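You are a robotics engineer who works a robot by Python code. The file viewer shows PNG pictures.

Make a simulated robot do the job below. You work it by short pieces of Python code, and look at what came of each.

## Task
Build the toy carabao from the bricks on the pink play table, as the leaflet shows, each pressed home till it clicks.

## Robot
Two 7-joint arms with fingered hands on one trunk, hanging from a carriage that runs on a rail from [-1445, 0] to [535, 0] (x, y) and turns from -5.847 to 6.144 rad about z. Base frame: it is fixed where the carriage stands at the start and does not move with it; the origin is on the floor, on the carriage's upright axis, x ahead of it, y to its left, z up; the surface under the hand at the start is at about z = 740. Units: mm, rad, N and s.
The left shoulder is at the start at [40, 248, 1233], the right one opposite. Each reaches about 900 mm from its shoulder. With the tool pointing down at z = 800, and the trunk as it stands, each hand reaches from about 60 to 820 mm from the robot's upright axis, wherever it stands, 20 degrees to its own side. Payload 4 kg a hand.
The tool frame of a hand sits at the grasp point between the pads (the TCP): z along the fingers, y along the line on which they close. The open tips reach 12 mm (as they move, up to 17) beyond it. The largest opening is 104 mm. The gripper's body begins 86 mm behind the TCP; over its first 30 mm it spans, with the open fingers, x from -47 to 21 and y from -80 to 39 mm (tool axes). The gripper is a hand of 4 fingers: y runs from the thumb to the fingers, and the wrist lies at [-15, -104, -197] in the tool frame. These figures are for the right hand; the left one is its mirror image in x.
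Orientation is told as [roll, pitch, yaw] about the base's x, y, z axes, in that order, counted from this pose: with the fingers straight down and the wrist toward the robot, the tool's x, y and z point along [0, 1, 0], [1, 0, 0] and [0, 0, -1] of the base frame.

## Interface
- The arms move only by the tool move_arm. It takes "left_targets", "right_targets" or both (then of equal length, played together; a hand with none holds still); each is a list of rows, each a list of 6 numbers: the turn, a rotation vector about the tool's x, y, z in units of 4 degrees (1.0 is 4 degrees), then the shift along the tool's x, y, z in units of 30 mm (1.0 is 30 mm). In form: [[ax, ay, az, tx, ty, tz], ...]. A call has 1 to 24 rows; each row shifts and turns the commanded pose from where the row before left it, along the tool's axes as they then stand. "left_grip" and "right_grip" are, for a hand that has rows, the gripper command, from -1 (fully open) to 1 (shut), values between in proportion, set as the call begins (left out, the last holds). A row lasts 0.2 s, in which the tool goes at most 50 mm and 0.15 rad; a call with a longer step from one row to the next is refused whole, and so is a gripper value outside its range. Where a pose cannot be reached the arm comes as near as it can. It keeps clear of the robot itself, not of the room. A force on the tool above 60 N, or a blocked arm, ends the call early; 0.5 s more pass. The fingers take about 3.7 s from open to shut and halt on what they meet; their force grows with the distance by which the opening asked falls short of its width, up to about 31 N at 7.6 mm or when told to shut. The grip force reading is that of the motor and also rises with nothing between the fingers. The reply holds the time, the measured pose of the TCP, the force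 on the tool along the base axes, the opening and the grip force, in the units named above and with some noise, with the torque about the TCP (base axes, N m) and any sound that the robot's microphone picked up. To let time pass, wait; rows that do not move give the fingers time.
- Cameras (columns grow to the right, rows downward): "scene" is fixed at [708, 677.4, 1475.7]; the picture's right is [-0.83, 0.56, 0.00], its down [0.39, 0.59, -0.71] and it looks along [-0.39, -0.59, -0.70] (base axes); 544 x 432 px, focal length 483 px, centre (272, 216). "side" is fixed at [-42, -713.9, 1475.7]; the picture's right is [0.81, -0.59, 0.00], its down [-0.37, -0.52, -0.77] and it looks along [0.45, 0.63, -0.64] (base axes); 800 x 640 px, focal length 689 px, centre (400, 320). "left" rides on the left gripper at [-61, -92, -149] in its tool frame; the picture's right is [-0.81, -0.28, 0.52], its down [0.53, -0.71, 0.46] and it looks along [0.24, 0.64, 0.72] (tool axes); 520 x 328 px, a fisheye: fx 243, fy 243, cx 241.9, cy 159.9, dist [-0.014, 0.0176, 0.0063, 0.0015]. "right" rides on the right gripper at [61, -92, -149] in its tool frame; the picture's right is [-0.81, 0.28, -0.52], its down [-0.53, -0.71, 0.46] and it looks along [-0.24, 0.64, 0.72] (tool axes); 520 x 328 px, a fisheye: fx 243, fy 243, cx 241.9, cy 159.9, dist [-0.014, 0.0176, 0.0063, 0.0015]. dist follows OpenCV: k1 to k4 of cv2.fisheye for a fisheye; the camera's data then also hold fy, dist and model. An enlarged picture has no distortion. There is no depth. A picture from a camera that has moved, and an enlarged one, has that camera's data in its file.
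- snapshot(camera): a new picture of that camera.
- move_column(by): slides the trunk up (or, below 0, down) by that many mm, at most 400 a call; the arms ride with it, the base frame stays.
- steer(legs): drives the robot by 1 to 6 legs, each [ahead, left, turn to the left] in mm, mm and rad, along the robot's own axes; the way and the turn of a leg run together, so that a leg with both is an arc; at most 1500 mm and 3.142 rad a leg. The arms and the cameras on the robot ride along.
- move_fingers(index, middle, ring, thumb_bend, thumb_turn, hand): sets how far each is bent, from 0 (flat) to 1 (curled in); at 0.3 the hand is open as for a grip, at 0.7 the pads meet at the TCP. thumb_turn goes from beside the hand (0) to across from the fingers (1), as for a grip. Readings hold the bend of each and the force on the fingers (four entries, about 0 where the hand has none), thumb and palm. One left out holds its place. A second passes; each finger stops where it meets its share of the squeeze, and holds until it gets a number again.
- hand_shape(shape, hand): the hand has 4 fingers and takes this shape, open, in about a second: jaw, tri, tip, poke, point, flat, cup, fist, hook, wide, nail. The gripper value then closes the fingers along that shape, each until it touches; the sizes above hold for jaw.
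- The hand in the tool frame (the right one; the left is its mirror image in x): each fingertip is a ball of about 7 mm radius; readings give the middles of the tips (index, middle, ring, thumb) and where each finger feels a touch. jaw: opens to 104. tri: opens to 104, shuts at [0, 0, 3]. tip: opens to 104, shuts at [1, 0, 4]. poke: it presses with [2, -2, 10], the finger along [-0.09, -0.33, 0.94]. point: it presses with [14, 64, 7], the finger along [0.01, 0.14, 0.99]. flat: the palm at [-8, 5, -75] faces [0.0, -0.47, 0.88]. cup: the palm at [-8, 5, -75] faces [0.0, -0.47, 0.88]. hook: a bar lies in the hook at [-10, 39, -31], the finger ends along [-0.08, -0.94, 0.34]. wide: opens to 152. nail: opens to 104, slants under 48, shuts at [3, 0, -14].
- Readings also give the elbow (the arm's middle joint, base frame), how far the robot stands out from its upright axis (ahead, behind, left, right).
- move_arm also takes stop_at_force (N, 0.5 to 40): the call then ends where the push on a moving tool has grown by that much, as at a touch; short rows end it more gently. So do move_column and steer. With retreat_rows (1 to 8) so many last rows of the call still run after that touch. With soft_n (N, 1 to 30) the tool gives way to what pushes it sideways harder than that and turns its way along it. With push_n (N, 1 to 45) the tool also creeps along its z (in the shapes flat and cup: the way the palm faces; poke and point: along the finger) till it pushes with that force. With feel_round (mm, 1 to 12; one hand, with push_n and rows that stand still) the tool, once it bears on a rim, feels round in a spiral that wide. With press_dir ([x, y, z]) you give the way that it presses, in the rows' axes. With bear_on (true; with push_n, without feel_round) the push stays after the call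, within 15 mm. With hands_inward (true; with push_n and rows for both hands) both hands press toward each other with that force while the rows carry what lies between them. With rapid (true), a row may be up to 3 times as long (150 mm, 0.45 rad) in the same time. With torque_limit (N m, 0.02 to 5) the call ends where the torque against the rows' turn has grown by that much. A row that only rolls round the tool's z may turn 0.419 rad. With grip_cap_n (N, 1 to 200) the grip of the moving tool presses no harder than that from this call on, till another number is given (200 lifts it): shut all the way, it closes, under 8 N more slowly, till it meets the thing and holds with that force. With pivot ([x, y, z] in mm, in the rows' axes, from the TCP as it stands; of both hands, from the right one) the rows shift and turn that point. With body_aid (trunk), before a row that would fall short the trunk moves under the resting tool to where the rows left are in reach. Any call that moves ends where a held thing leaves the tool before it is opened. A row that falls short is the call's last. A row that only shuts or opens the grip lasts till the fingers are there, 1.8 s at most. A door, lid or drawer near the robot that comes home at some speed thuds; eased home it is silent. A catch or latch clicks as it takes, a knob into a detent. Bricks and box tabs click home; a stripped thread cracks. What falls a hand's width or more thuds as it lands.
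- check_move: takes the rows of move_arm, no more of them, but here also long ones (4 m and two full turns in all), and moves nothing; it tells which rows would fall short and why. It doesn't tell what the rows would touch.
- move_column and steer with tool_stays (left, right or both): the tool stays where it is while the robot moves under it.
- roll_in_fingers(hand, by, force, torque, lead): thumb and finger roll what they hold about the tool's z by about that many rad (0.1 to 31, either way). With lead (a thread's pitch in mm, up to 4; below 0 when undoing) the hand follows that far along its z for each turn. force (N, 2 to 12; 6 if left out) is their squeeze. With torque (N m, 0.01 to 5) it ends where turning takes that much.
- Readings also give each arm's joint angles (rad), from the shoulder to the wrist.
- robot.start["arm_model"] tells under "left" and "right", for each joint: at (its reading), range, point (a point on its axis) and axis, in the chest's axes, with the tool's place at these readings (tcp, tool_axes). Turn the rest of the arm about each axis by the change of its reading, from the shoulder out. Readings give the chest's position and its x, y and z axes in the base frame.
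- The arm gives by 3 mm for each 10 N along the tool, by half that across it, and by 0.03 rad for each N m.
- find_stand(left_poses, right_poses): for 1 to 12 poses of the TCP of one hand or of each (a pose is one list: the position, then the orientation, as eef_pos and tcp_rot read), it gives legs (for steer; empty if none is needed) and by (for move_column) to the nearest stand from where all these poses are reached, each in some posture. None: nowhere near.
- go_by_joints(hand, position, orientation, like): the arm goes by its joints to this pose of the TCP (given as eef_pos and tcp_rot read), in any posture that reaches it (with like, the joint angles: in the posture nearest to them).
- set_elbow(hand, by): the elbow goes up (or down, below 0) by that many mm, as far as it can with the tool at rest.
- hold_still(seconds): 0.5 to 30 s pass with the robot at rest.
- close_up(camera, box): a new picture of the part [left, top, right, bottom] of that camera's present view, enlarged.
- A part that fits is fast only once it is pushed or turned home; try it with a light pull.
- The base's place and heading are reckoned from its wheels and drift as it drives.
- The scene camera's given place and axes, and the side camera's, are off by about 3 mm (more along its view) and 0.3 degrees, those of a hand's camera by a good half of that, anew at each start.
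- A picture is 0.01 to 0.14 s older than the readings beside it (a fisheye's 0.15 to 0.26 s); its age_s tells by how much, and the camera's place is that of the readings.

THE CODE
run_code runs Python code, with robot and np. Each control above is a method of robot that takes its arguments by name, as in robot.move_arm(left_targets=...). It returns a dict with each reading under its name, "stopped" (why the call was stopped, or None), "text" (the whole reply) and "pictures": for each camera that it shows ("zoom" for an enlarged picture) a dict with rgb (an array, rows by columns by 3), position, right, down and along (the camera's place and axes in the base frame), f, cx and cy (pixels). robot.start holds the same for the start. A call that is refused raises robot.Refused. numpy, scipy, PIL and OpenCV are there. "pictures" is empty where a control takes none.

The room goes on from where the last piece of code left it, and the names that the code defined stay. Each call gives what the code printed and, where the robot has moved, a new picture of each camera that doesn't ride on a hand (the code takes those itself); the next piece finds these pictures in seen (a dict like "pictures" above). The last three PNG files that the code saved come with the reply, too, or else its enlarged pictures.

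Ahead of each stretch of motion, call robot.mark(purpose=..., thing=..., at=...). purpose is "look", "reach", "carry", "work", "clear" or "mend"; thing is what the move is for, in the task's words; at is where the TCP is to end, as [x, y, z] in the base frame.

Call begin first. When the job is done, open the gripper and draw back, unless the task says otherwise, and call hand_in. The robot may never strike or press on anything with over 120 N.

Request:
begin()

```text
The code runs in /workdir/runs/start0.
clock: 0.0
left_eef_pos: [411.6, 383.1, 1057.6]
left_tcp_rot: [0.001, -0.001, 0.0]
left_ft_force: [0.2, 0.2, 0.2]
left_wrist_torque: [0.0, -0.01, 0.04]
left_finger_gap: 103.6
left_finger_force: 0.0
left_shape: jaw
left_bend: [0.3, 0.3, 0.3, 0.3, 0.97]
left_finger forces: [0.0, 0.1, 0.1, 0.0, 0.0, 0.0]
left_fingertips: [[-5.7, 58.5, 2.9], [10.8, 58.7, 3.4], [27.6, 60.1, -0.3], [0.2, -59.3, 2.2]]
left_joint angles: [-0.091, 0.913, 0.449, 2.386, 0.965, -1.66, 0.407]
left_elbow: [51.5, 510.1, 1042.8]
right_eef_pos: [637.0, -16.7, 1053.4]
right_tcp_rot: [0.0, 0.0, 0.0]
right_ft_force: [0.4, -0.7, 0.3]
right_wrist_torque: [0.0, -0.03, 0.01]
right_finger_gap: 103.5
right_finger_force: 0.1
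right_shape: jaw
right_bend: [0.3, 0.3, 0.3, 0.3, 0.97]
right_finger forces: [0.1, 0.0, 0.0, 0.0, 0.0, 0.0]
right_fingertips: [[6.4, 57.9, 2.3], [-10.7, 59.0, 3.7], [-28.4, 58.9, 0.4], [0.0, -58.7, 2.1]]
right_joint angles: [1.689, 0.365, -1.679, 1.497, -2.061, 1.26, -1.902]
right_elbow: [353.9, -335.5, 1265.7]
trunk travel left (down, up): [-355.0, 408.0]
robot x, y, heading: [0.5, -3.2, -0.0]
stands out: [712.0, 94.0, 594.0, 405.0]
chest position: [-0.9, 0.6, 1233.0]
chest axes: [[1.0, 0.0, 0.0], [0.0, 1.0, 0.0], [0.0, 0.0, 1.0]]
at 0 s; pictures: scene, side
```

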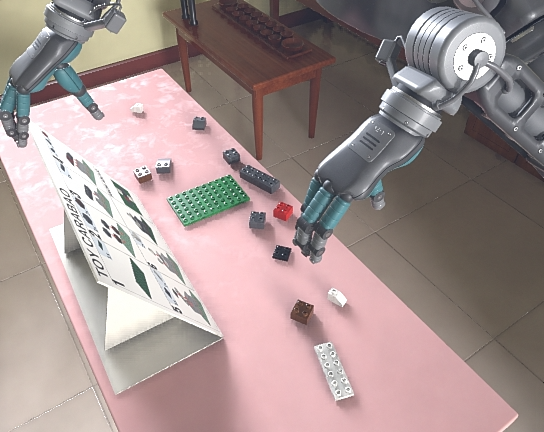

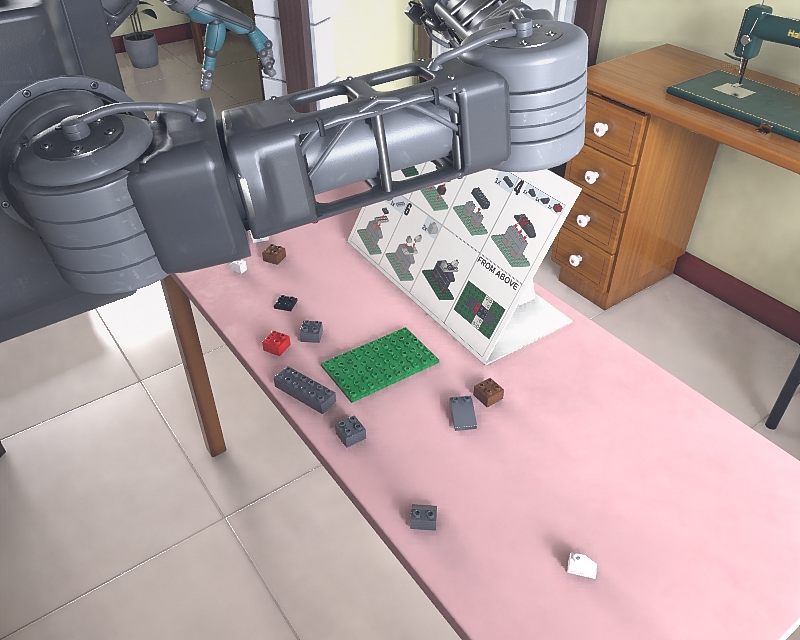

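```python
from PIL import Image
import json
print(robot.start.keys())
print(robot.start['arm_model'])
def save(p,name,scale=1):
    im=Image.fromarray(p['rgb'] if isinstance(p,dict) else p)
    if scale!=1: im=im.resize((int(im.width*scale),int(im.height*scale)),Image.LANCZOS)
    im.save(name)
r=robot.close_up(camera='side',box=[340,150,600,370])
print(r['text']); print({k:v for k,v in r['pictures']['zoom'].items() if k!='rgb'}, r['pictures']['zoom']['rgb'].shape)
save(r['pictures']['zoom'],'a.png')
r=robot.snapshot(camera='left'); L=r['pictures']['left']; save(L,'l.png',2)
r=robot.snapshot(camera='right'); R=r['pictures']['right']; save(R,'r.png',2)
print({k:v for k,v in R.items() if k!='rgb'})
```

```text
dict_keys(['stopped', 'text', 'clock', 'left_eef_pos', 'left_tcp_rot', 'left_ft_force', 'left_wrist_torque', 'left_finger_gap', 'left_finger_force', 'left_shape', 'left_bend', 'left_finger forces', 'left_fingertips', 'left_joint angles', 'left_elbow', 'right_eef_pos', 'right_tcp_rot', 'right_ft_force', 'right_wrist_torque', 'right_finger_gap', 'right_finger_force', 'right_shape', 'right_bend', 'right_finger forces', 'right_fingertips', 'right_joint angles', 'right_elbow', 'trunk travel left (down, up)', 'robot x, y, heading', 'stands out', 'chest position', 'chest axes', 'pictures', 'arm_model'])
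{'left': {'at': [-0.09146, 0.91228, 0.4489, 2.38604, 0.96569, -1.65963, 0.40614], 'range': [[-1.15192, 2.96706], [-0.40143, 2.56563], [-2.56563, 2.56563], [0.03491, 2.51327], [-2.86234, 2.86234], [-2.00713, 2.00713], [-3.00197, 3.00197]], 'point': [[40.0, 176.5, 0.0], [40.0, 248.3, 0.0], [34.5, 325.3, -59.3], [50.4, 513.1, -189.7], [146.2, 491.4, -126.9], [308.1, 397.3, 21.7], [341.2, 397.3, -22.2]], 'axis': [[0.0, -1.0, 0.0], [0.9958, 0.0, -0.0914], [0.0559, -0.7909, 0.6094], [0.367, -0.5513, -0.7492], [-0.6774, 0.3936, -0.6215], [-0.3156, -0.9186, -0.2379], [-0.6018, 0.0, 0.7986]], 'slides': [False, False, False, False, False, False, False], 'tcp': [412.6, 382.3, -175.6], 'tool_axes': [[0.0001, 1.0, 0.0001], [1.0, -0.0001, 0.0], [0.0, 0.0001, -1.0]]}, 'right': {'at': [1.6893, 0.3639, -1.67901, 1.49784, -2.06176, 1.26013, -1.90223], 'range': [[-1.15192, 2.96706], [-0.40143, 2.56563], [-2.56563, 2.56563], [0.03491, 2.51327], [-2.86234, 2.86234], [-2.00713, 2.00713], [-3.00197, 3.00197]], 'point': [[40.0, -176.5, 0.0], [40.0, -248.3, 0.0], [130.3, -282.9, 10.8], [352.3, -335.2, 33.8], [428.4, -246.9, 30.9], [531.4, -31.6, 17.3], [564.5, -31.6, -26.6]], 'axis': [[0.0, -1.0, 0.0], [0.1181, 0.0, -0.993], [0.928, -0.356, 0.1104], [-0.0793, 0.1009, 0.9917], [0.4309, 0.9006, -0.0571], [-0.7553, 0.3253, -0.5689], [0.6019, 0.0007, -0.7986]], 'slides': [False, False, False, False, False, False, False], 'tcp': [635.8, -16.5, -180.0], 'tool_axes': [[-0.0005, 1.0, 0.0005], [1.0, 0.0005, 0.0], [0.0, 0.0005, -1.0]]}}
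2.91 times; it has an f, cx and cy of its own
{'position': array([ -42. , -713.9, 1475.7]), 'right': array([ 0.8108, -0.5853,  0.    ]), 'down': array([-0.3719, -0.5151, -0.7723]), 'along': array([ 0.452 ,  0.6261, -0.6353]), 'f': 2004.5, 'cx': 196.4, 'cy': 494.5, 'age_s': 0.032} (640, 800, 3)
{'position': array([ 544.2,   44.3, 1203.2]), 'right': array([ 0.2749, -0.8107,  0.5168]), 'down': array([-0.7136, -0.5323, -0.4554]), 'along': array([ 0.6443, -0.2436, -0.7249]), 'f': 243.0, 'cx': 241.9, 'cy': 159.9, 'fy': 243.0, 'dist': array([-0.014 ,  0.0176,  0.0063,  0.0015]), 'model': 'fisheye', 'age_s': 0.174}
at 0 s; pictures: a.png, l.png, r.png
```

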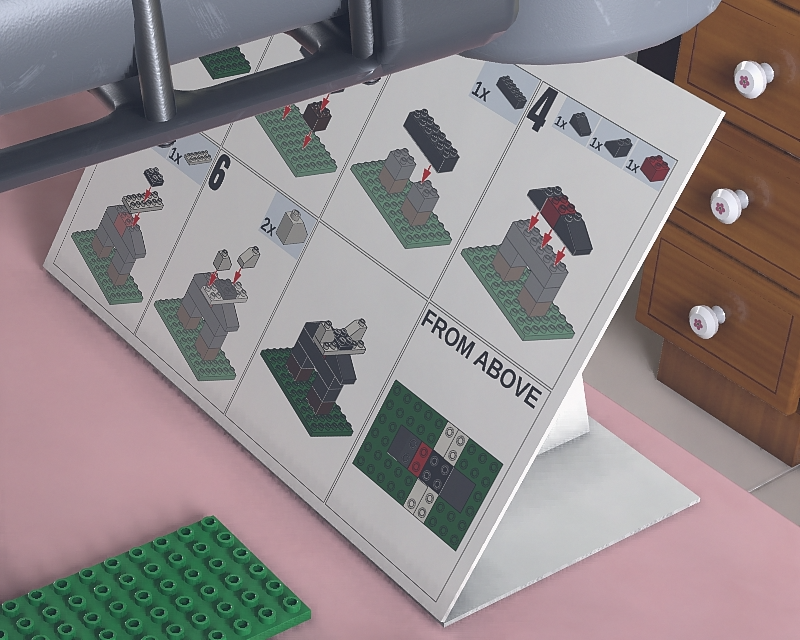

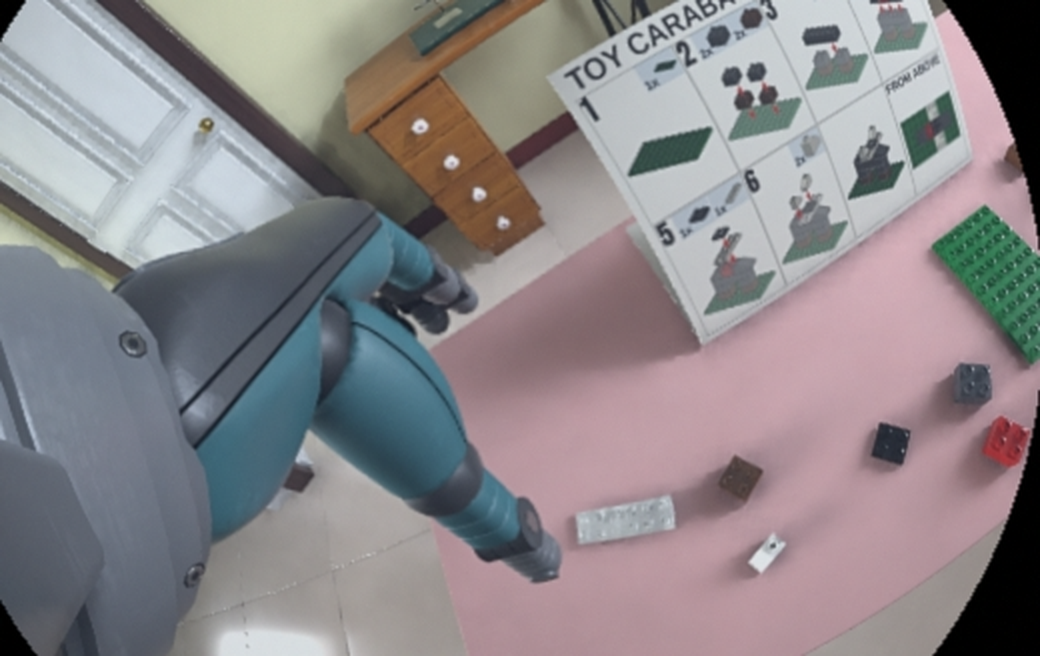

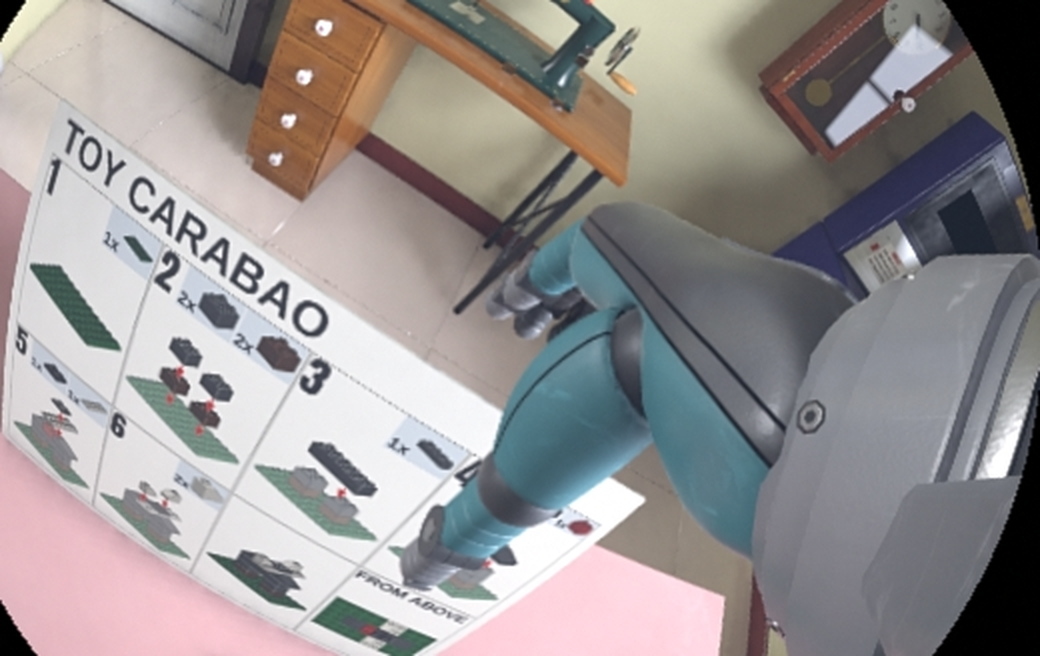

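```python
import cv2
def zoom(cam,box,name=None):
    r=robot.close_up(camera=cam,box=[int(b) for b in box]); p=r['pictures']['zoom']
    if name: save(p,name)
    return p
z1=zoom('right',[55,120,165,240],'a.png'); print(z1['rgb'].shape,z1['f'])
z2=zoom('side',[440,240,530,345],'b.png')
z3=zoom('side',[480,170,570,275],'c.png')
```

```text
(520, 520, 3) 755.8
at 0 s; pictures: a.png, b.png, c.png
```

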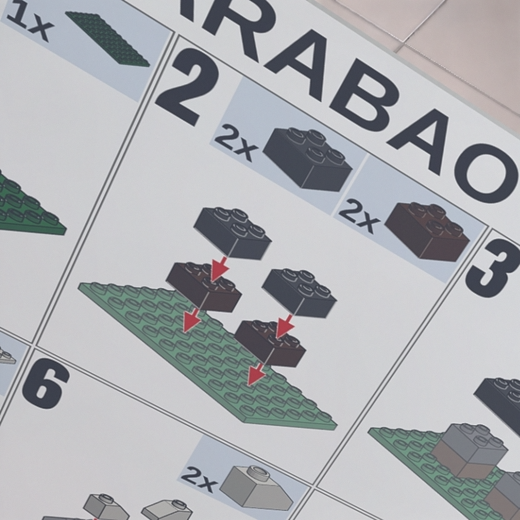

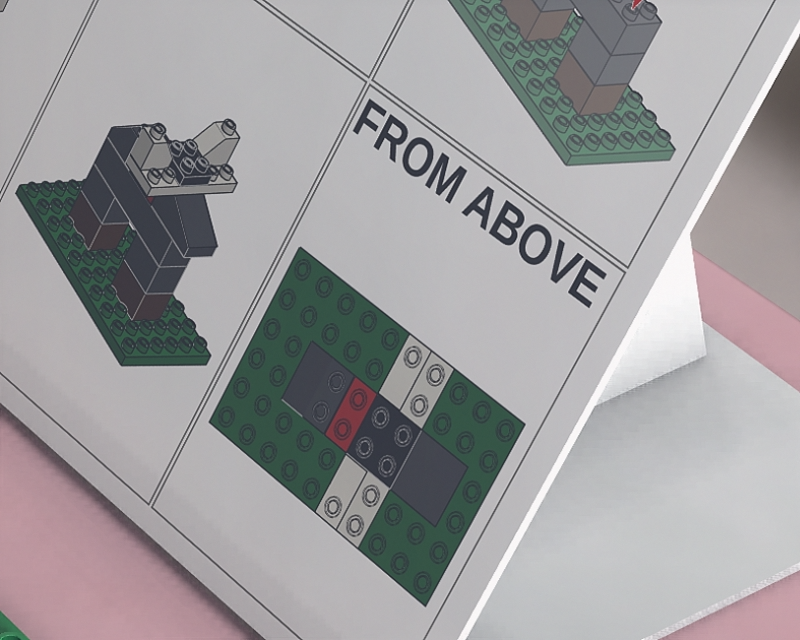

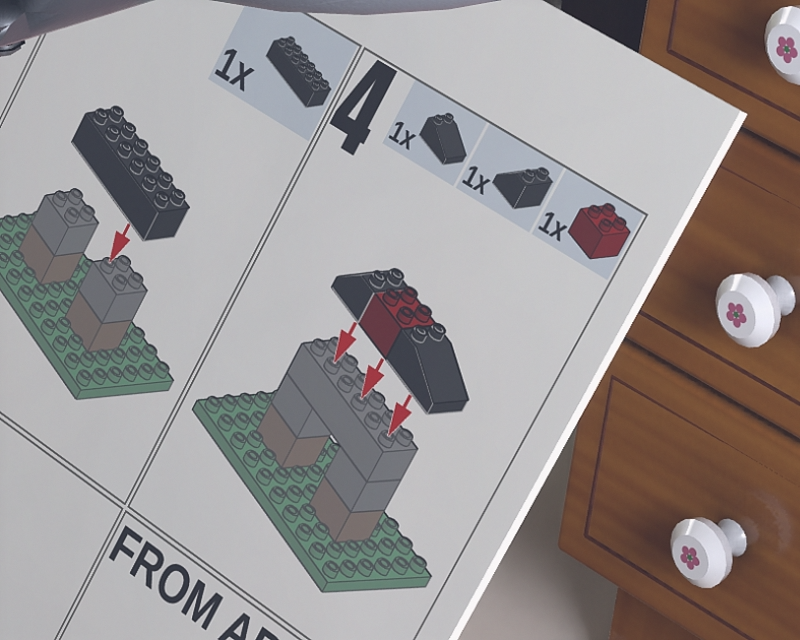

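```python
def ray(p,u,v):
    x=(u-p['cx'])/p['f']; y=(v-p['cy'])/p.get('fy',p['f'])
    if p.get('model')=='fisheye':
        td=np.hypot(x,y); k=p['dist']; t=td
        for _ in range(20):
            t=td/(1+k[0]*t**2+k[1]*t**4+k[2]*t**6+k[3]*t**8)
        s=np.sin(t)/max(td,1e-9); d=np.array([x*s,y*s,np.cos(t)])
    else: d=np.array([x,y,1.])
    d=d[0]*np.array(p['right'])+d[1]*np.array(p['down'])+d[2]*np.array(p['along'])
    return np.array(p['position'],float),d/np.linalg.norm(d)
def onz(p,u,v,z):
    o,d=ray(p,u,v); return o+d*(z-o[2])/d[2]
def proj(p,P):
    P=np.asarray(P,float); D=P-np.array(p['position'])
    x=D@np.array(p['right']); y=D@np.array(p['down']); z=D@np.array(p['along'])
    if p.get('model')=='fisheye':
        r=np.hypot(x,y); t=np.arctan2(r,z); k=p['dist']; td=t*(1+k[0]*t**2+k[1]*t**4+k[2]*t**6+k[3]*t**8)
        s=td/np.maximum(r,1e-9); return np.stack([p['cx']+p['f']*x*s,p['cy']+p['fy']*y*s],-1)
    return np.stack([p['cx']+p['f']*x/z,p['cy']+p['f']*y/z],-1)
def tri(*obs):
    A=np.zeros((3,3));b=np.zeros(3);rs=[]
    for p,u,v in obs:
        o,d=ray(p,u,v); M=np.eye(3)-np.outer(d,d); A+=M;b+=M@o; rs.append((M,o))
    X=np.linalg.solve(A,b); return X,[round(float(np.linalg.norm(M@(X-o))),2) for M,o in rs]
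np.set_printoptions(precision=2,suppress=True,linewidth=160)
SC=robot.start['pictures']['scene']; SD=robot.start['pictures']['side']
za=zoom('side',[340,150,600,370])
BL=tri((za,44,265),(SC,222,336),(L,351,172)); TR=tri((za,724,113),(R,322.5,247),(SC,31,124)); TL=tri((L,274.5,38),(R,30,49),(SC,103,285))
print(BL,TR,TL, onz(za,443,623,743))
```

```text
(array([536.67, 263.36, 746.96]), [3.04, 3.52, 4.29]) (array([ 668.98, -159.05,  999.95]), [4.19, 6.98, 11.05]) (array([ 683.25,  261.18, 1004.11]), [3.46, 2.52, 5.38]) [ 522.82 -156.39  743.  ]
at 0 s; pictures: 008_zoom.png
```

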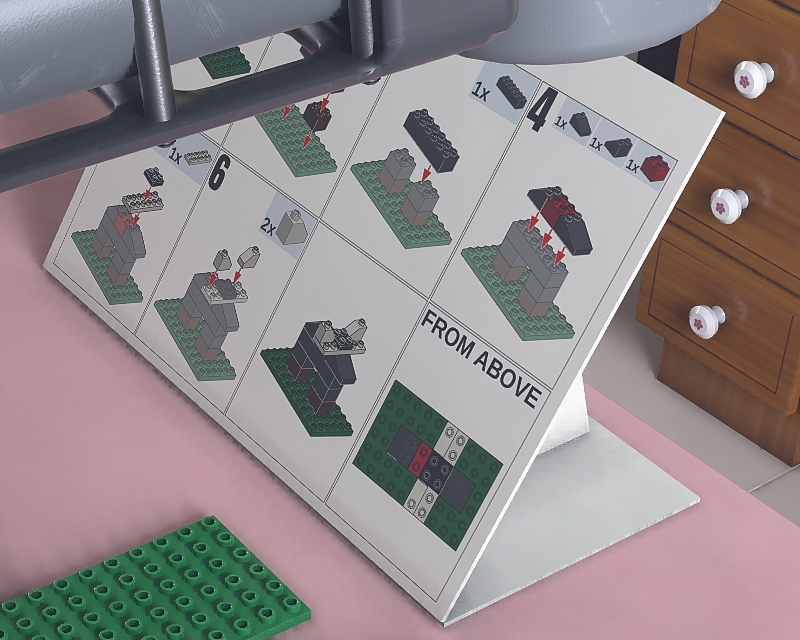

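```python
O=np.array([683.25,261.5,1003.]); ex=np.array([-14,-420.,0]); ex/=np.linalg.norm(ex); ey=np.array([536.67,264,745])-O; ey-=ex*(ey@ex); ey/=np.linalg.norm(ey)
def rect(cam,u0,v0,u1,v1,s=7):
    base={'side':SD,'left':L,'right':R}[cam]
    cs=np.array([O+ex*u+ey*v for u in (u0,u1) for v in (v0,v1)]); q=proj(base,cs)
    H,W=base['rgb'].shape[:2]
    box=[max(0,q[:,0].min()),max(0,q[:,1].min()),min(W,q[:,0].max()+1),min(H,q[:,1].max()+1)]
    z=zoom(cam,box)
    U,V=np.meshgrid(np.arange(u0,u1,1/s),np.arange(v0,v1,1/s))
    q=proj(z,O+U[...,None]*ex+V[...,None]*ey).astype(np.float32)
    return cv2.remap(z['rgb'],q[...,0],q[...,1],cv2.INTER_CUBIC)
save(np.hstack([rect('right',105,30,215,160),rect('side',205,30,315,160)]),'a.png')
save(np.hstack([rect('side',5,160,115,290),rect('side',105,160,215,290)]),'b.png')
save(np.hstack([rect('side',205,160,315,290),rect('side',305,160,415,290)]),'c.png')
```

```text
at 0 s; pictures: a.png, b.png, c.png
```

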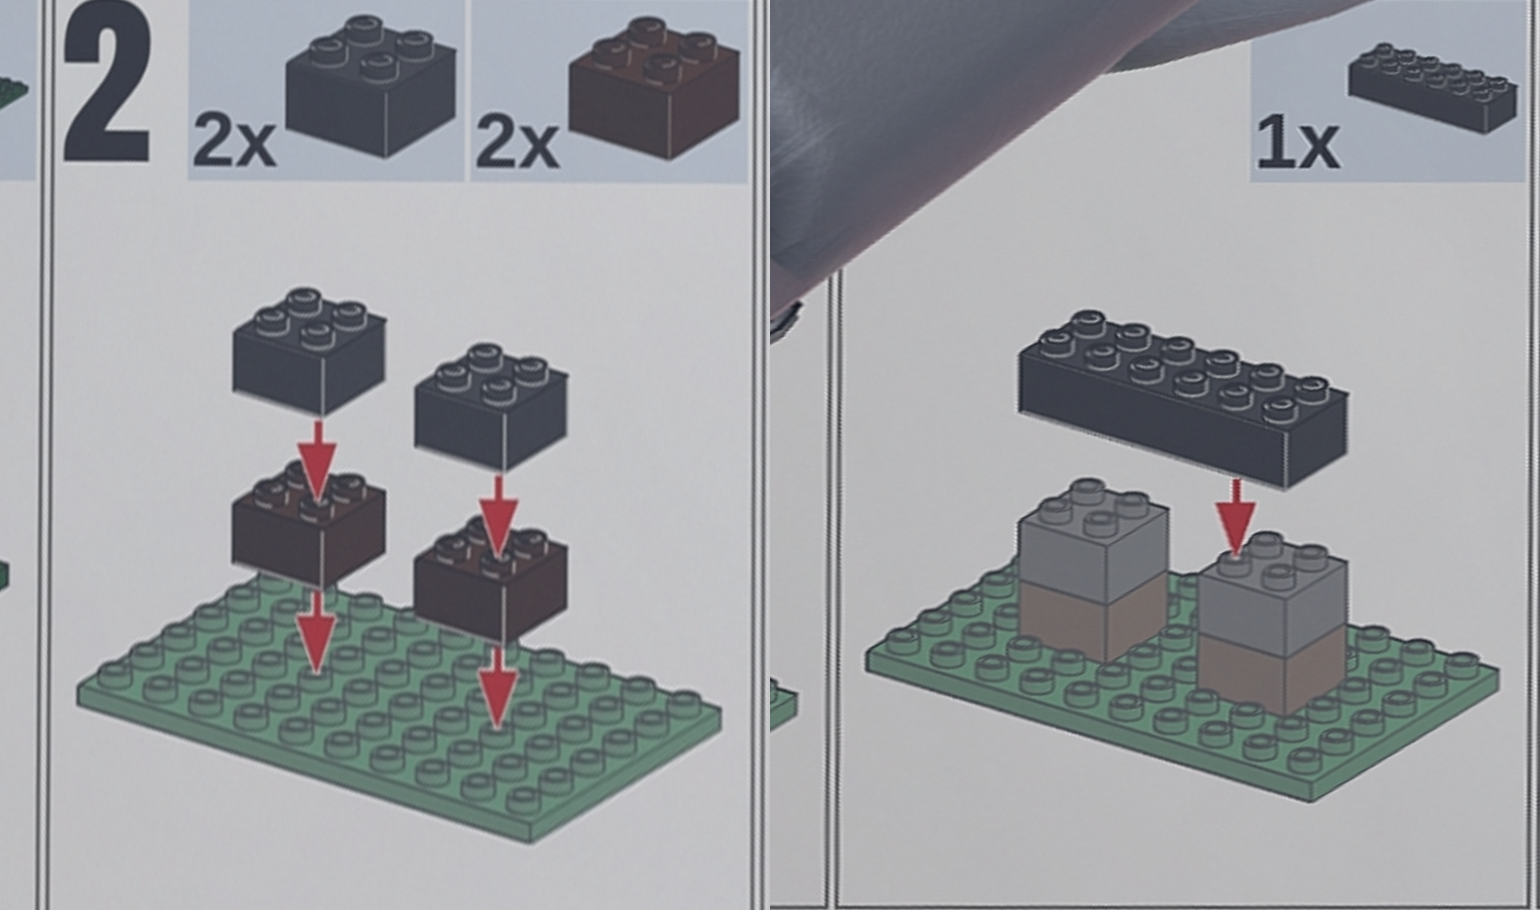

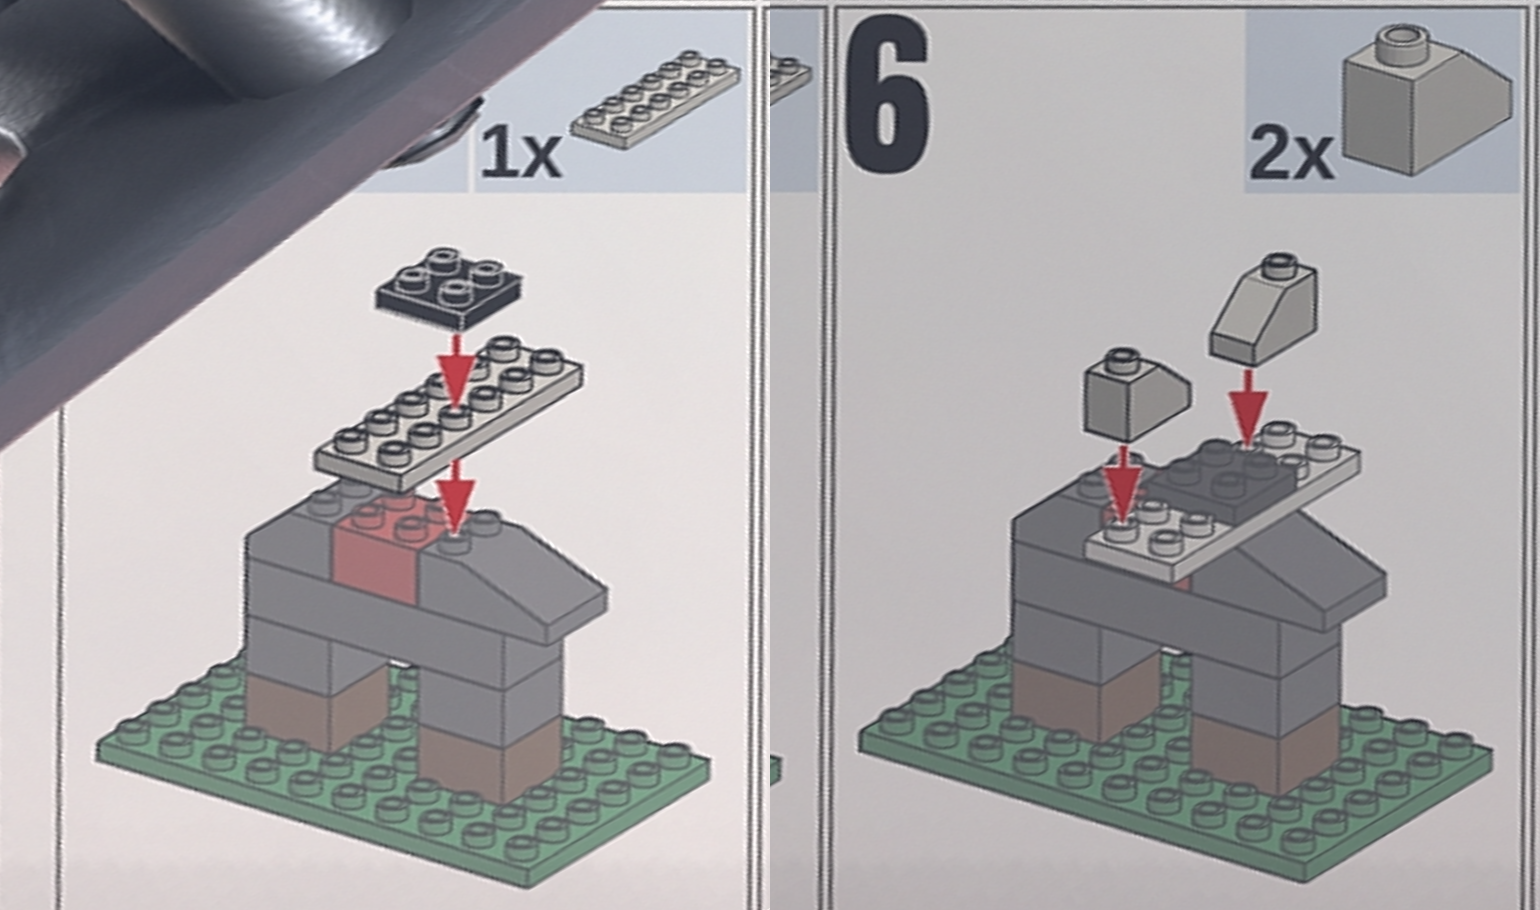

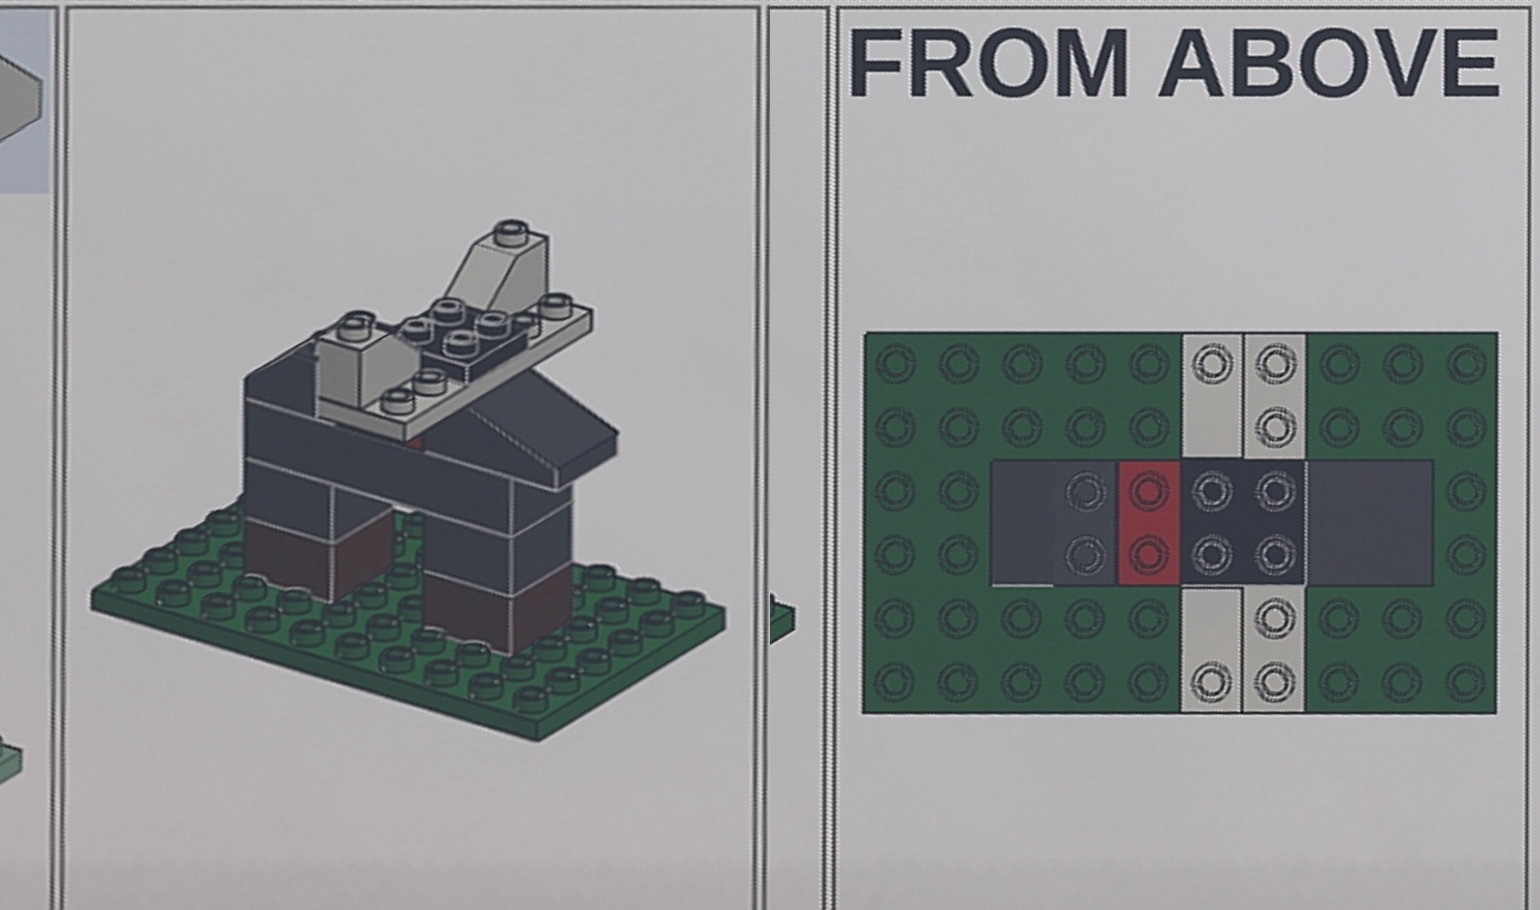

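```python
save(np.hstack([rect('side',305,30,415,160),rect('left',5,150,115,280)]),'a.png')
s1=zoom('side',[260,290,450,450],'b.png')
s2=zoom('scene',[120,135,305,275]); save(s2,'c.png',2)
```

```text
at 0 s; pictures: a.png, b.png, c.png
```

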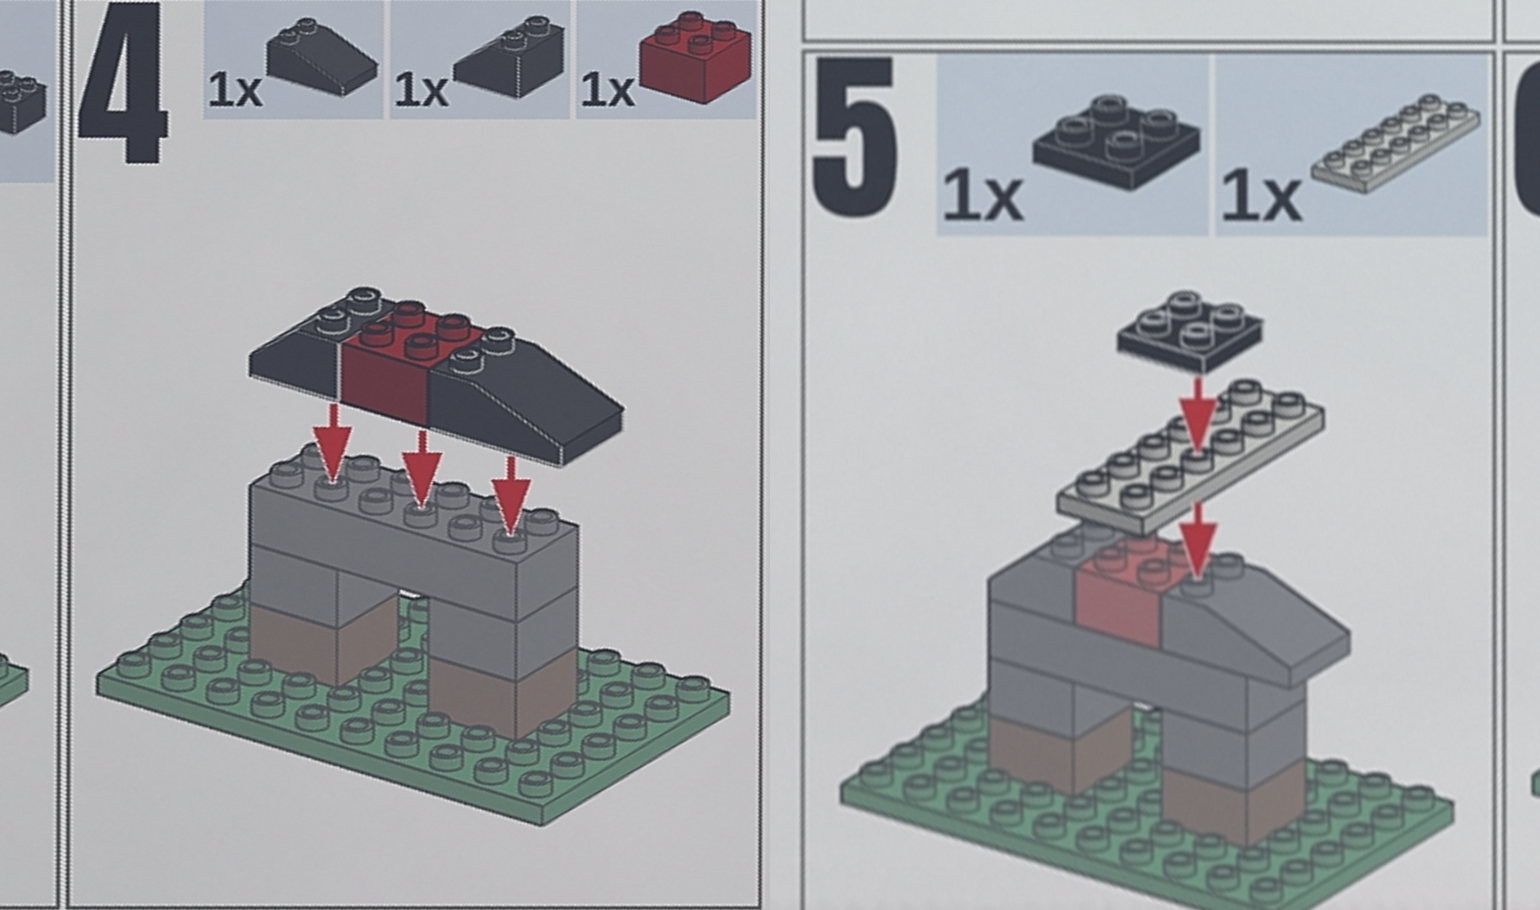

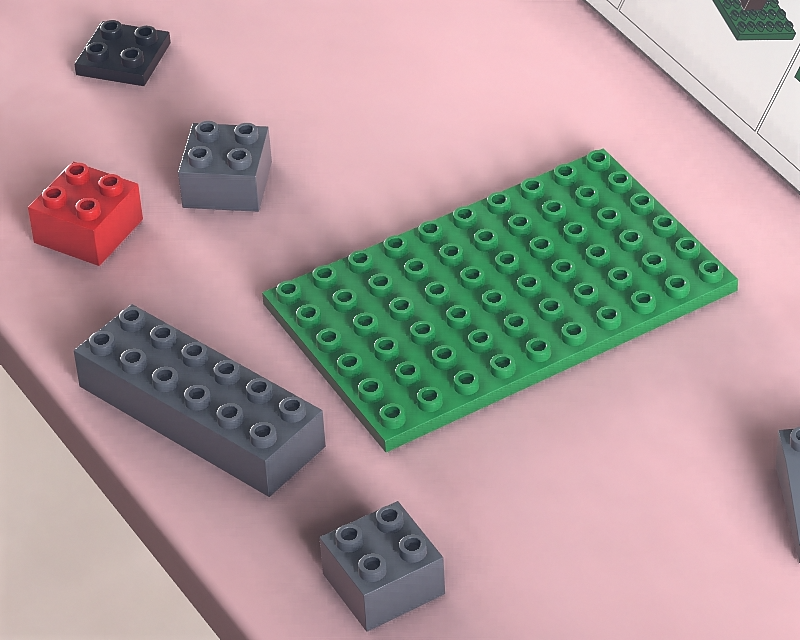

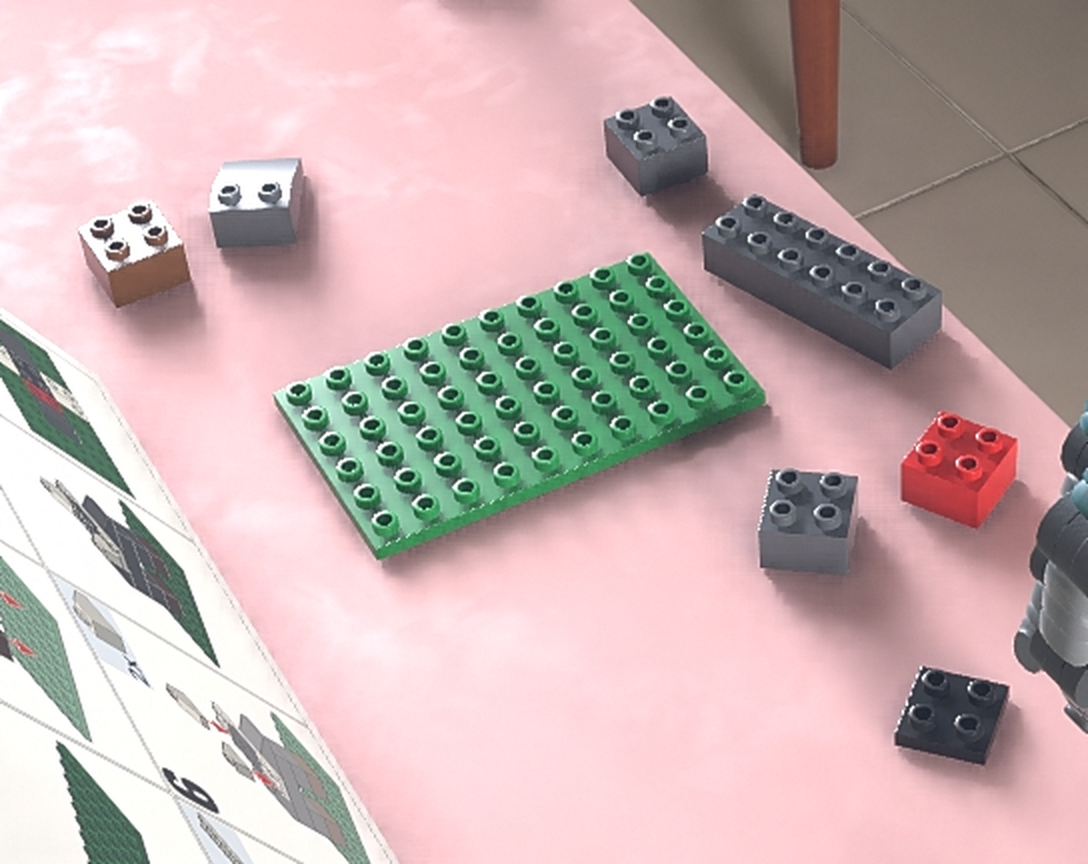

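```python
s3=zoom('side',[400,350,533,456]); s4=zoom('side',[390,470,620,620])
save(np.hstack([s3['rgb'],s4['rgb']]),'a.png')
s5=zoom('scene',[270,280,380,410]); s6=zoom('scene',[120,85,220,165])
save(np.hstack([s5['rgb'],s6['rgb']]),'b.png',1.5)
l1=zoom('left',[280,210,410,300]); l2=zoom('left',[420,160,520,250])
print(l1['rgb'].shape,l2['rgb'].shape)
save(np.hstack([l1['rgb'],l2['rgb']]),'c.png',1.5)
```

```text
(520, 520, 3) (520, 520, 3)
at 0 s; pictures: a.png, b.png, c.png
```

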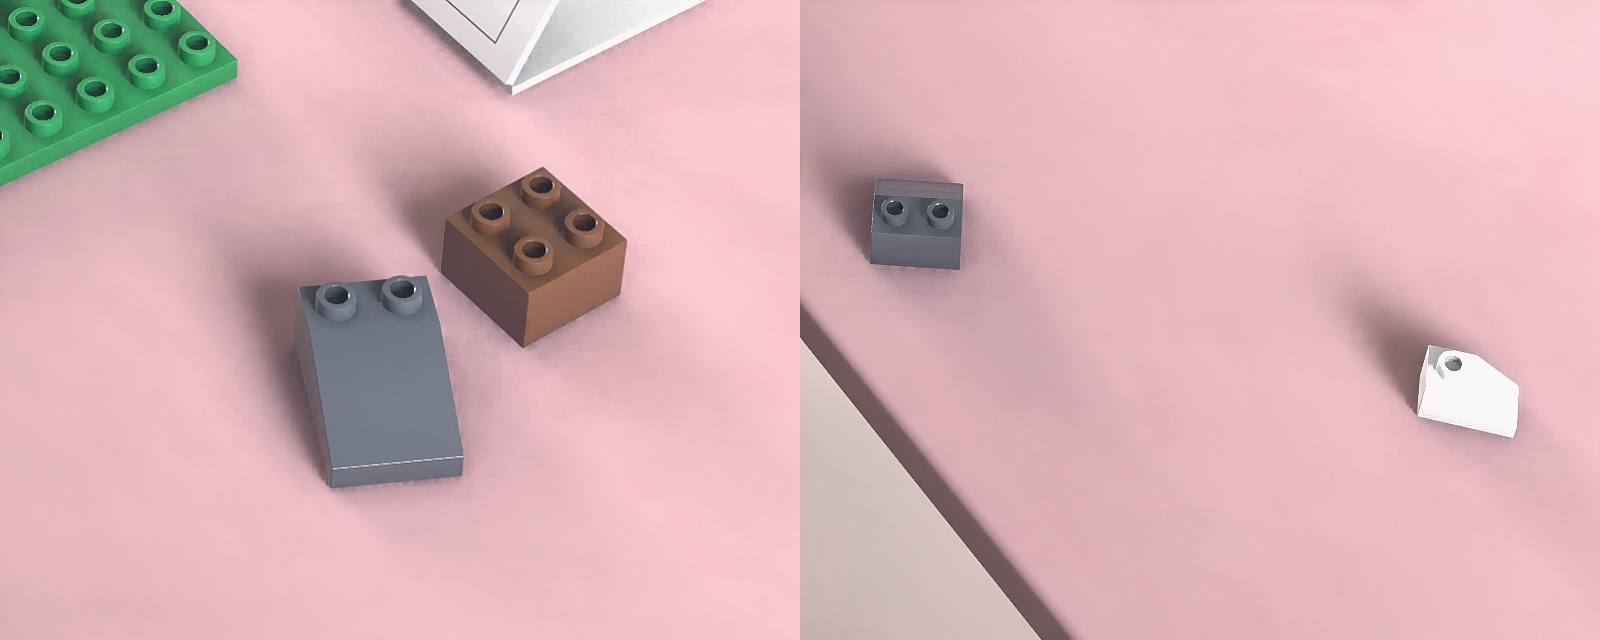

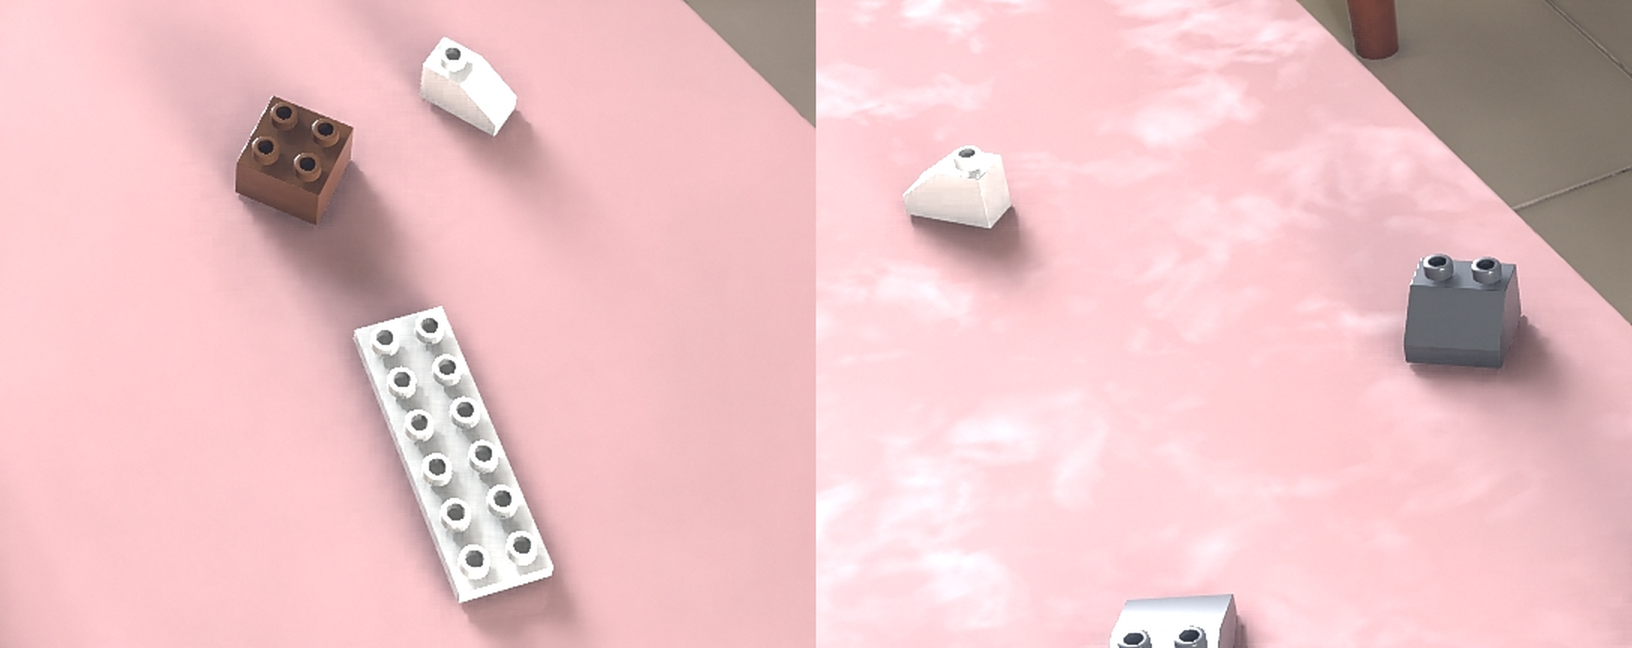

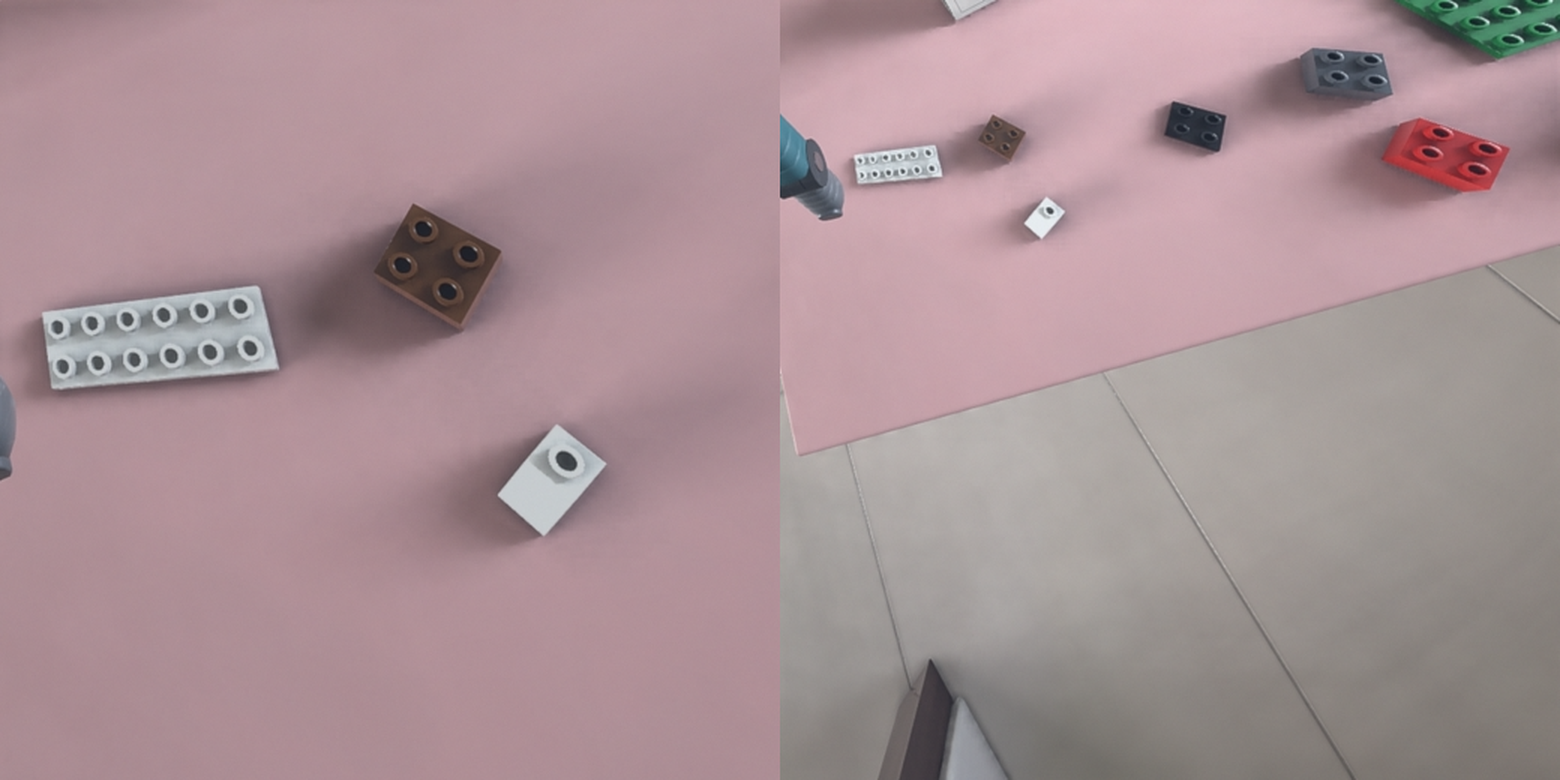

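```python
# plate corner studs
pc=[tri((s1,287,288),(s2,735/2,378/2)),tri((s1,597,157),(s2,385/2,519/2)),tri((s1,711,268),(s2,297/2,390/2)),tri((s1,391,412),(s2,638/2,260/2))]
for x in pc: print(x)
print(np.linalg.norm(pc[0][0]-pc[1][0])/9,np.linalg.norm(pc[2][0]-pc[1][0])/5)
print('red',tri((s1,77,170),(s2,967/2,464/2)),tri((s1,88,206),(s2,949/2,422/2)))
print('blk',tri((s1,111,26),(s2,967/2,723/2)),tri((s1,132,54),(s2,935/2,679/2)))
print('corner bottom',tri((s1,387,452),(s2,650/2,266/2)), tri((s1,737,291),(s2,275/2,410/2)))
for n,p,pts,z in [('g1',s1,[(206,128),(245,130),(239,156),(198,154)],763.7),('red',s1,[(77,170),(111,181),(88,206),(53,193)],763.7),('blk',s1,[(111,26),(146,31),(132,54),(96,48)],751),
  ('g2',s1,[(349,535),(390,515),(413,544),(372,565)],763.7),('body',s1,[(101,339),(131,314),(292,405),(263,431)],763.7),
  ('b1',s3,[(490,212),(541,185),(584,223),(533,251)],763.7),('head',s3,[(336,296),(402,290)],763.7),('rump',s4,[(94,208),(140,211)],763.7),('h1',s4,[(653,364)],763.7),
  ('b2',s5,np.array([(283,113),(326,129),(307,165),(264,148)])/1.5,763.7),('h2',s5,np.array([(453,54)])/1.5,763.7),('wp',s5,np.array([(385,339),(430,326),(522,545),(475,559)])/1.5,751)]:
    P=np.array([onz(p,u,v,z) for u,v in pts]); d=P[1%len(P)]-P[0]; print(n,P.mean(0),np.degrees(np.arctan2(d[1],d[0])).round(1),np.linalg.norm(d).round(1))
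print(onz(s4,618,415,740),onz(s4,714,437,740)); print(onz(s5,420/1.5,93/1.5,740),onz(s5,496/1.5,135/1.5,740))
```

```text
(array([319.61, -16.47, 752.47]), [2.38, 2.38])
(array([462.65, -23.07, 751.82]), [2.16, 2.16])
(array([ 459.27, -103.06,  751.92]), [1.98, 1.98])
(array([315.62, -96.34, 752.96]), [2.44, 2.44])
15.910249790067033 16.01308301958688
red (array([281.27,  80.54, 764.42]), [2.94, 2.94]) (array([274.35,  58.71, 764.44]), [3.14, 3.14])
blk (array([344.36, 172.  , 751.29]), [2.82, 2.82]) (array([342.21, 149.59, 751.12]), [2.94, 2.94])
corner bottom (array([ 308.17, -102.76,  741.83]), [3.29, 3.29]) (array([ 467.17, -109.83,  740.5 ]), [2.08, 2.08])
g1 [339.54  60.9  763.7 ] -40.4 16.0
red [280.68  68.85 763.7 ] -60.8 15.9
blk [345.77 159.49 751.  ] -48.6 15.9
g2 [ 276.55 -156.    763.7 ] -1.7 16.4
body [265.64 -47.22 763.7 ] 19.1 16.4
b1 [ 481.47 -210.99  763.7 ] -0.8 16.2
head [ 432.3  -206.64  763.7 ] -28.7 15.9
rump [ 271.86 -328.11  763.7 ] -40.2 16.1
h1 [ 378.78 -479.    763.7 ] 0.0 0.0
b2 [392.12 300.41 763.7 ] 121.8 16.4
h2 [322.68 302.73 763.7 ] 0.0 0.0
wp [412.95 415.45 751.  ] 163.7 16.2
[ 369.18 -477.46  740.  ] [ 389.14 -501.67  740.  ]
[331.2  297.32 740.  ] [319.71 327.3  740.  ]
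at 0 s; pictures: none, as the robot has not moved
```

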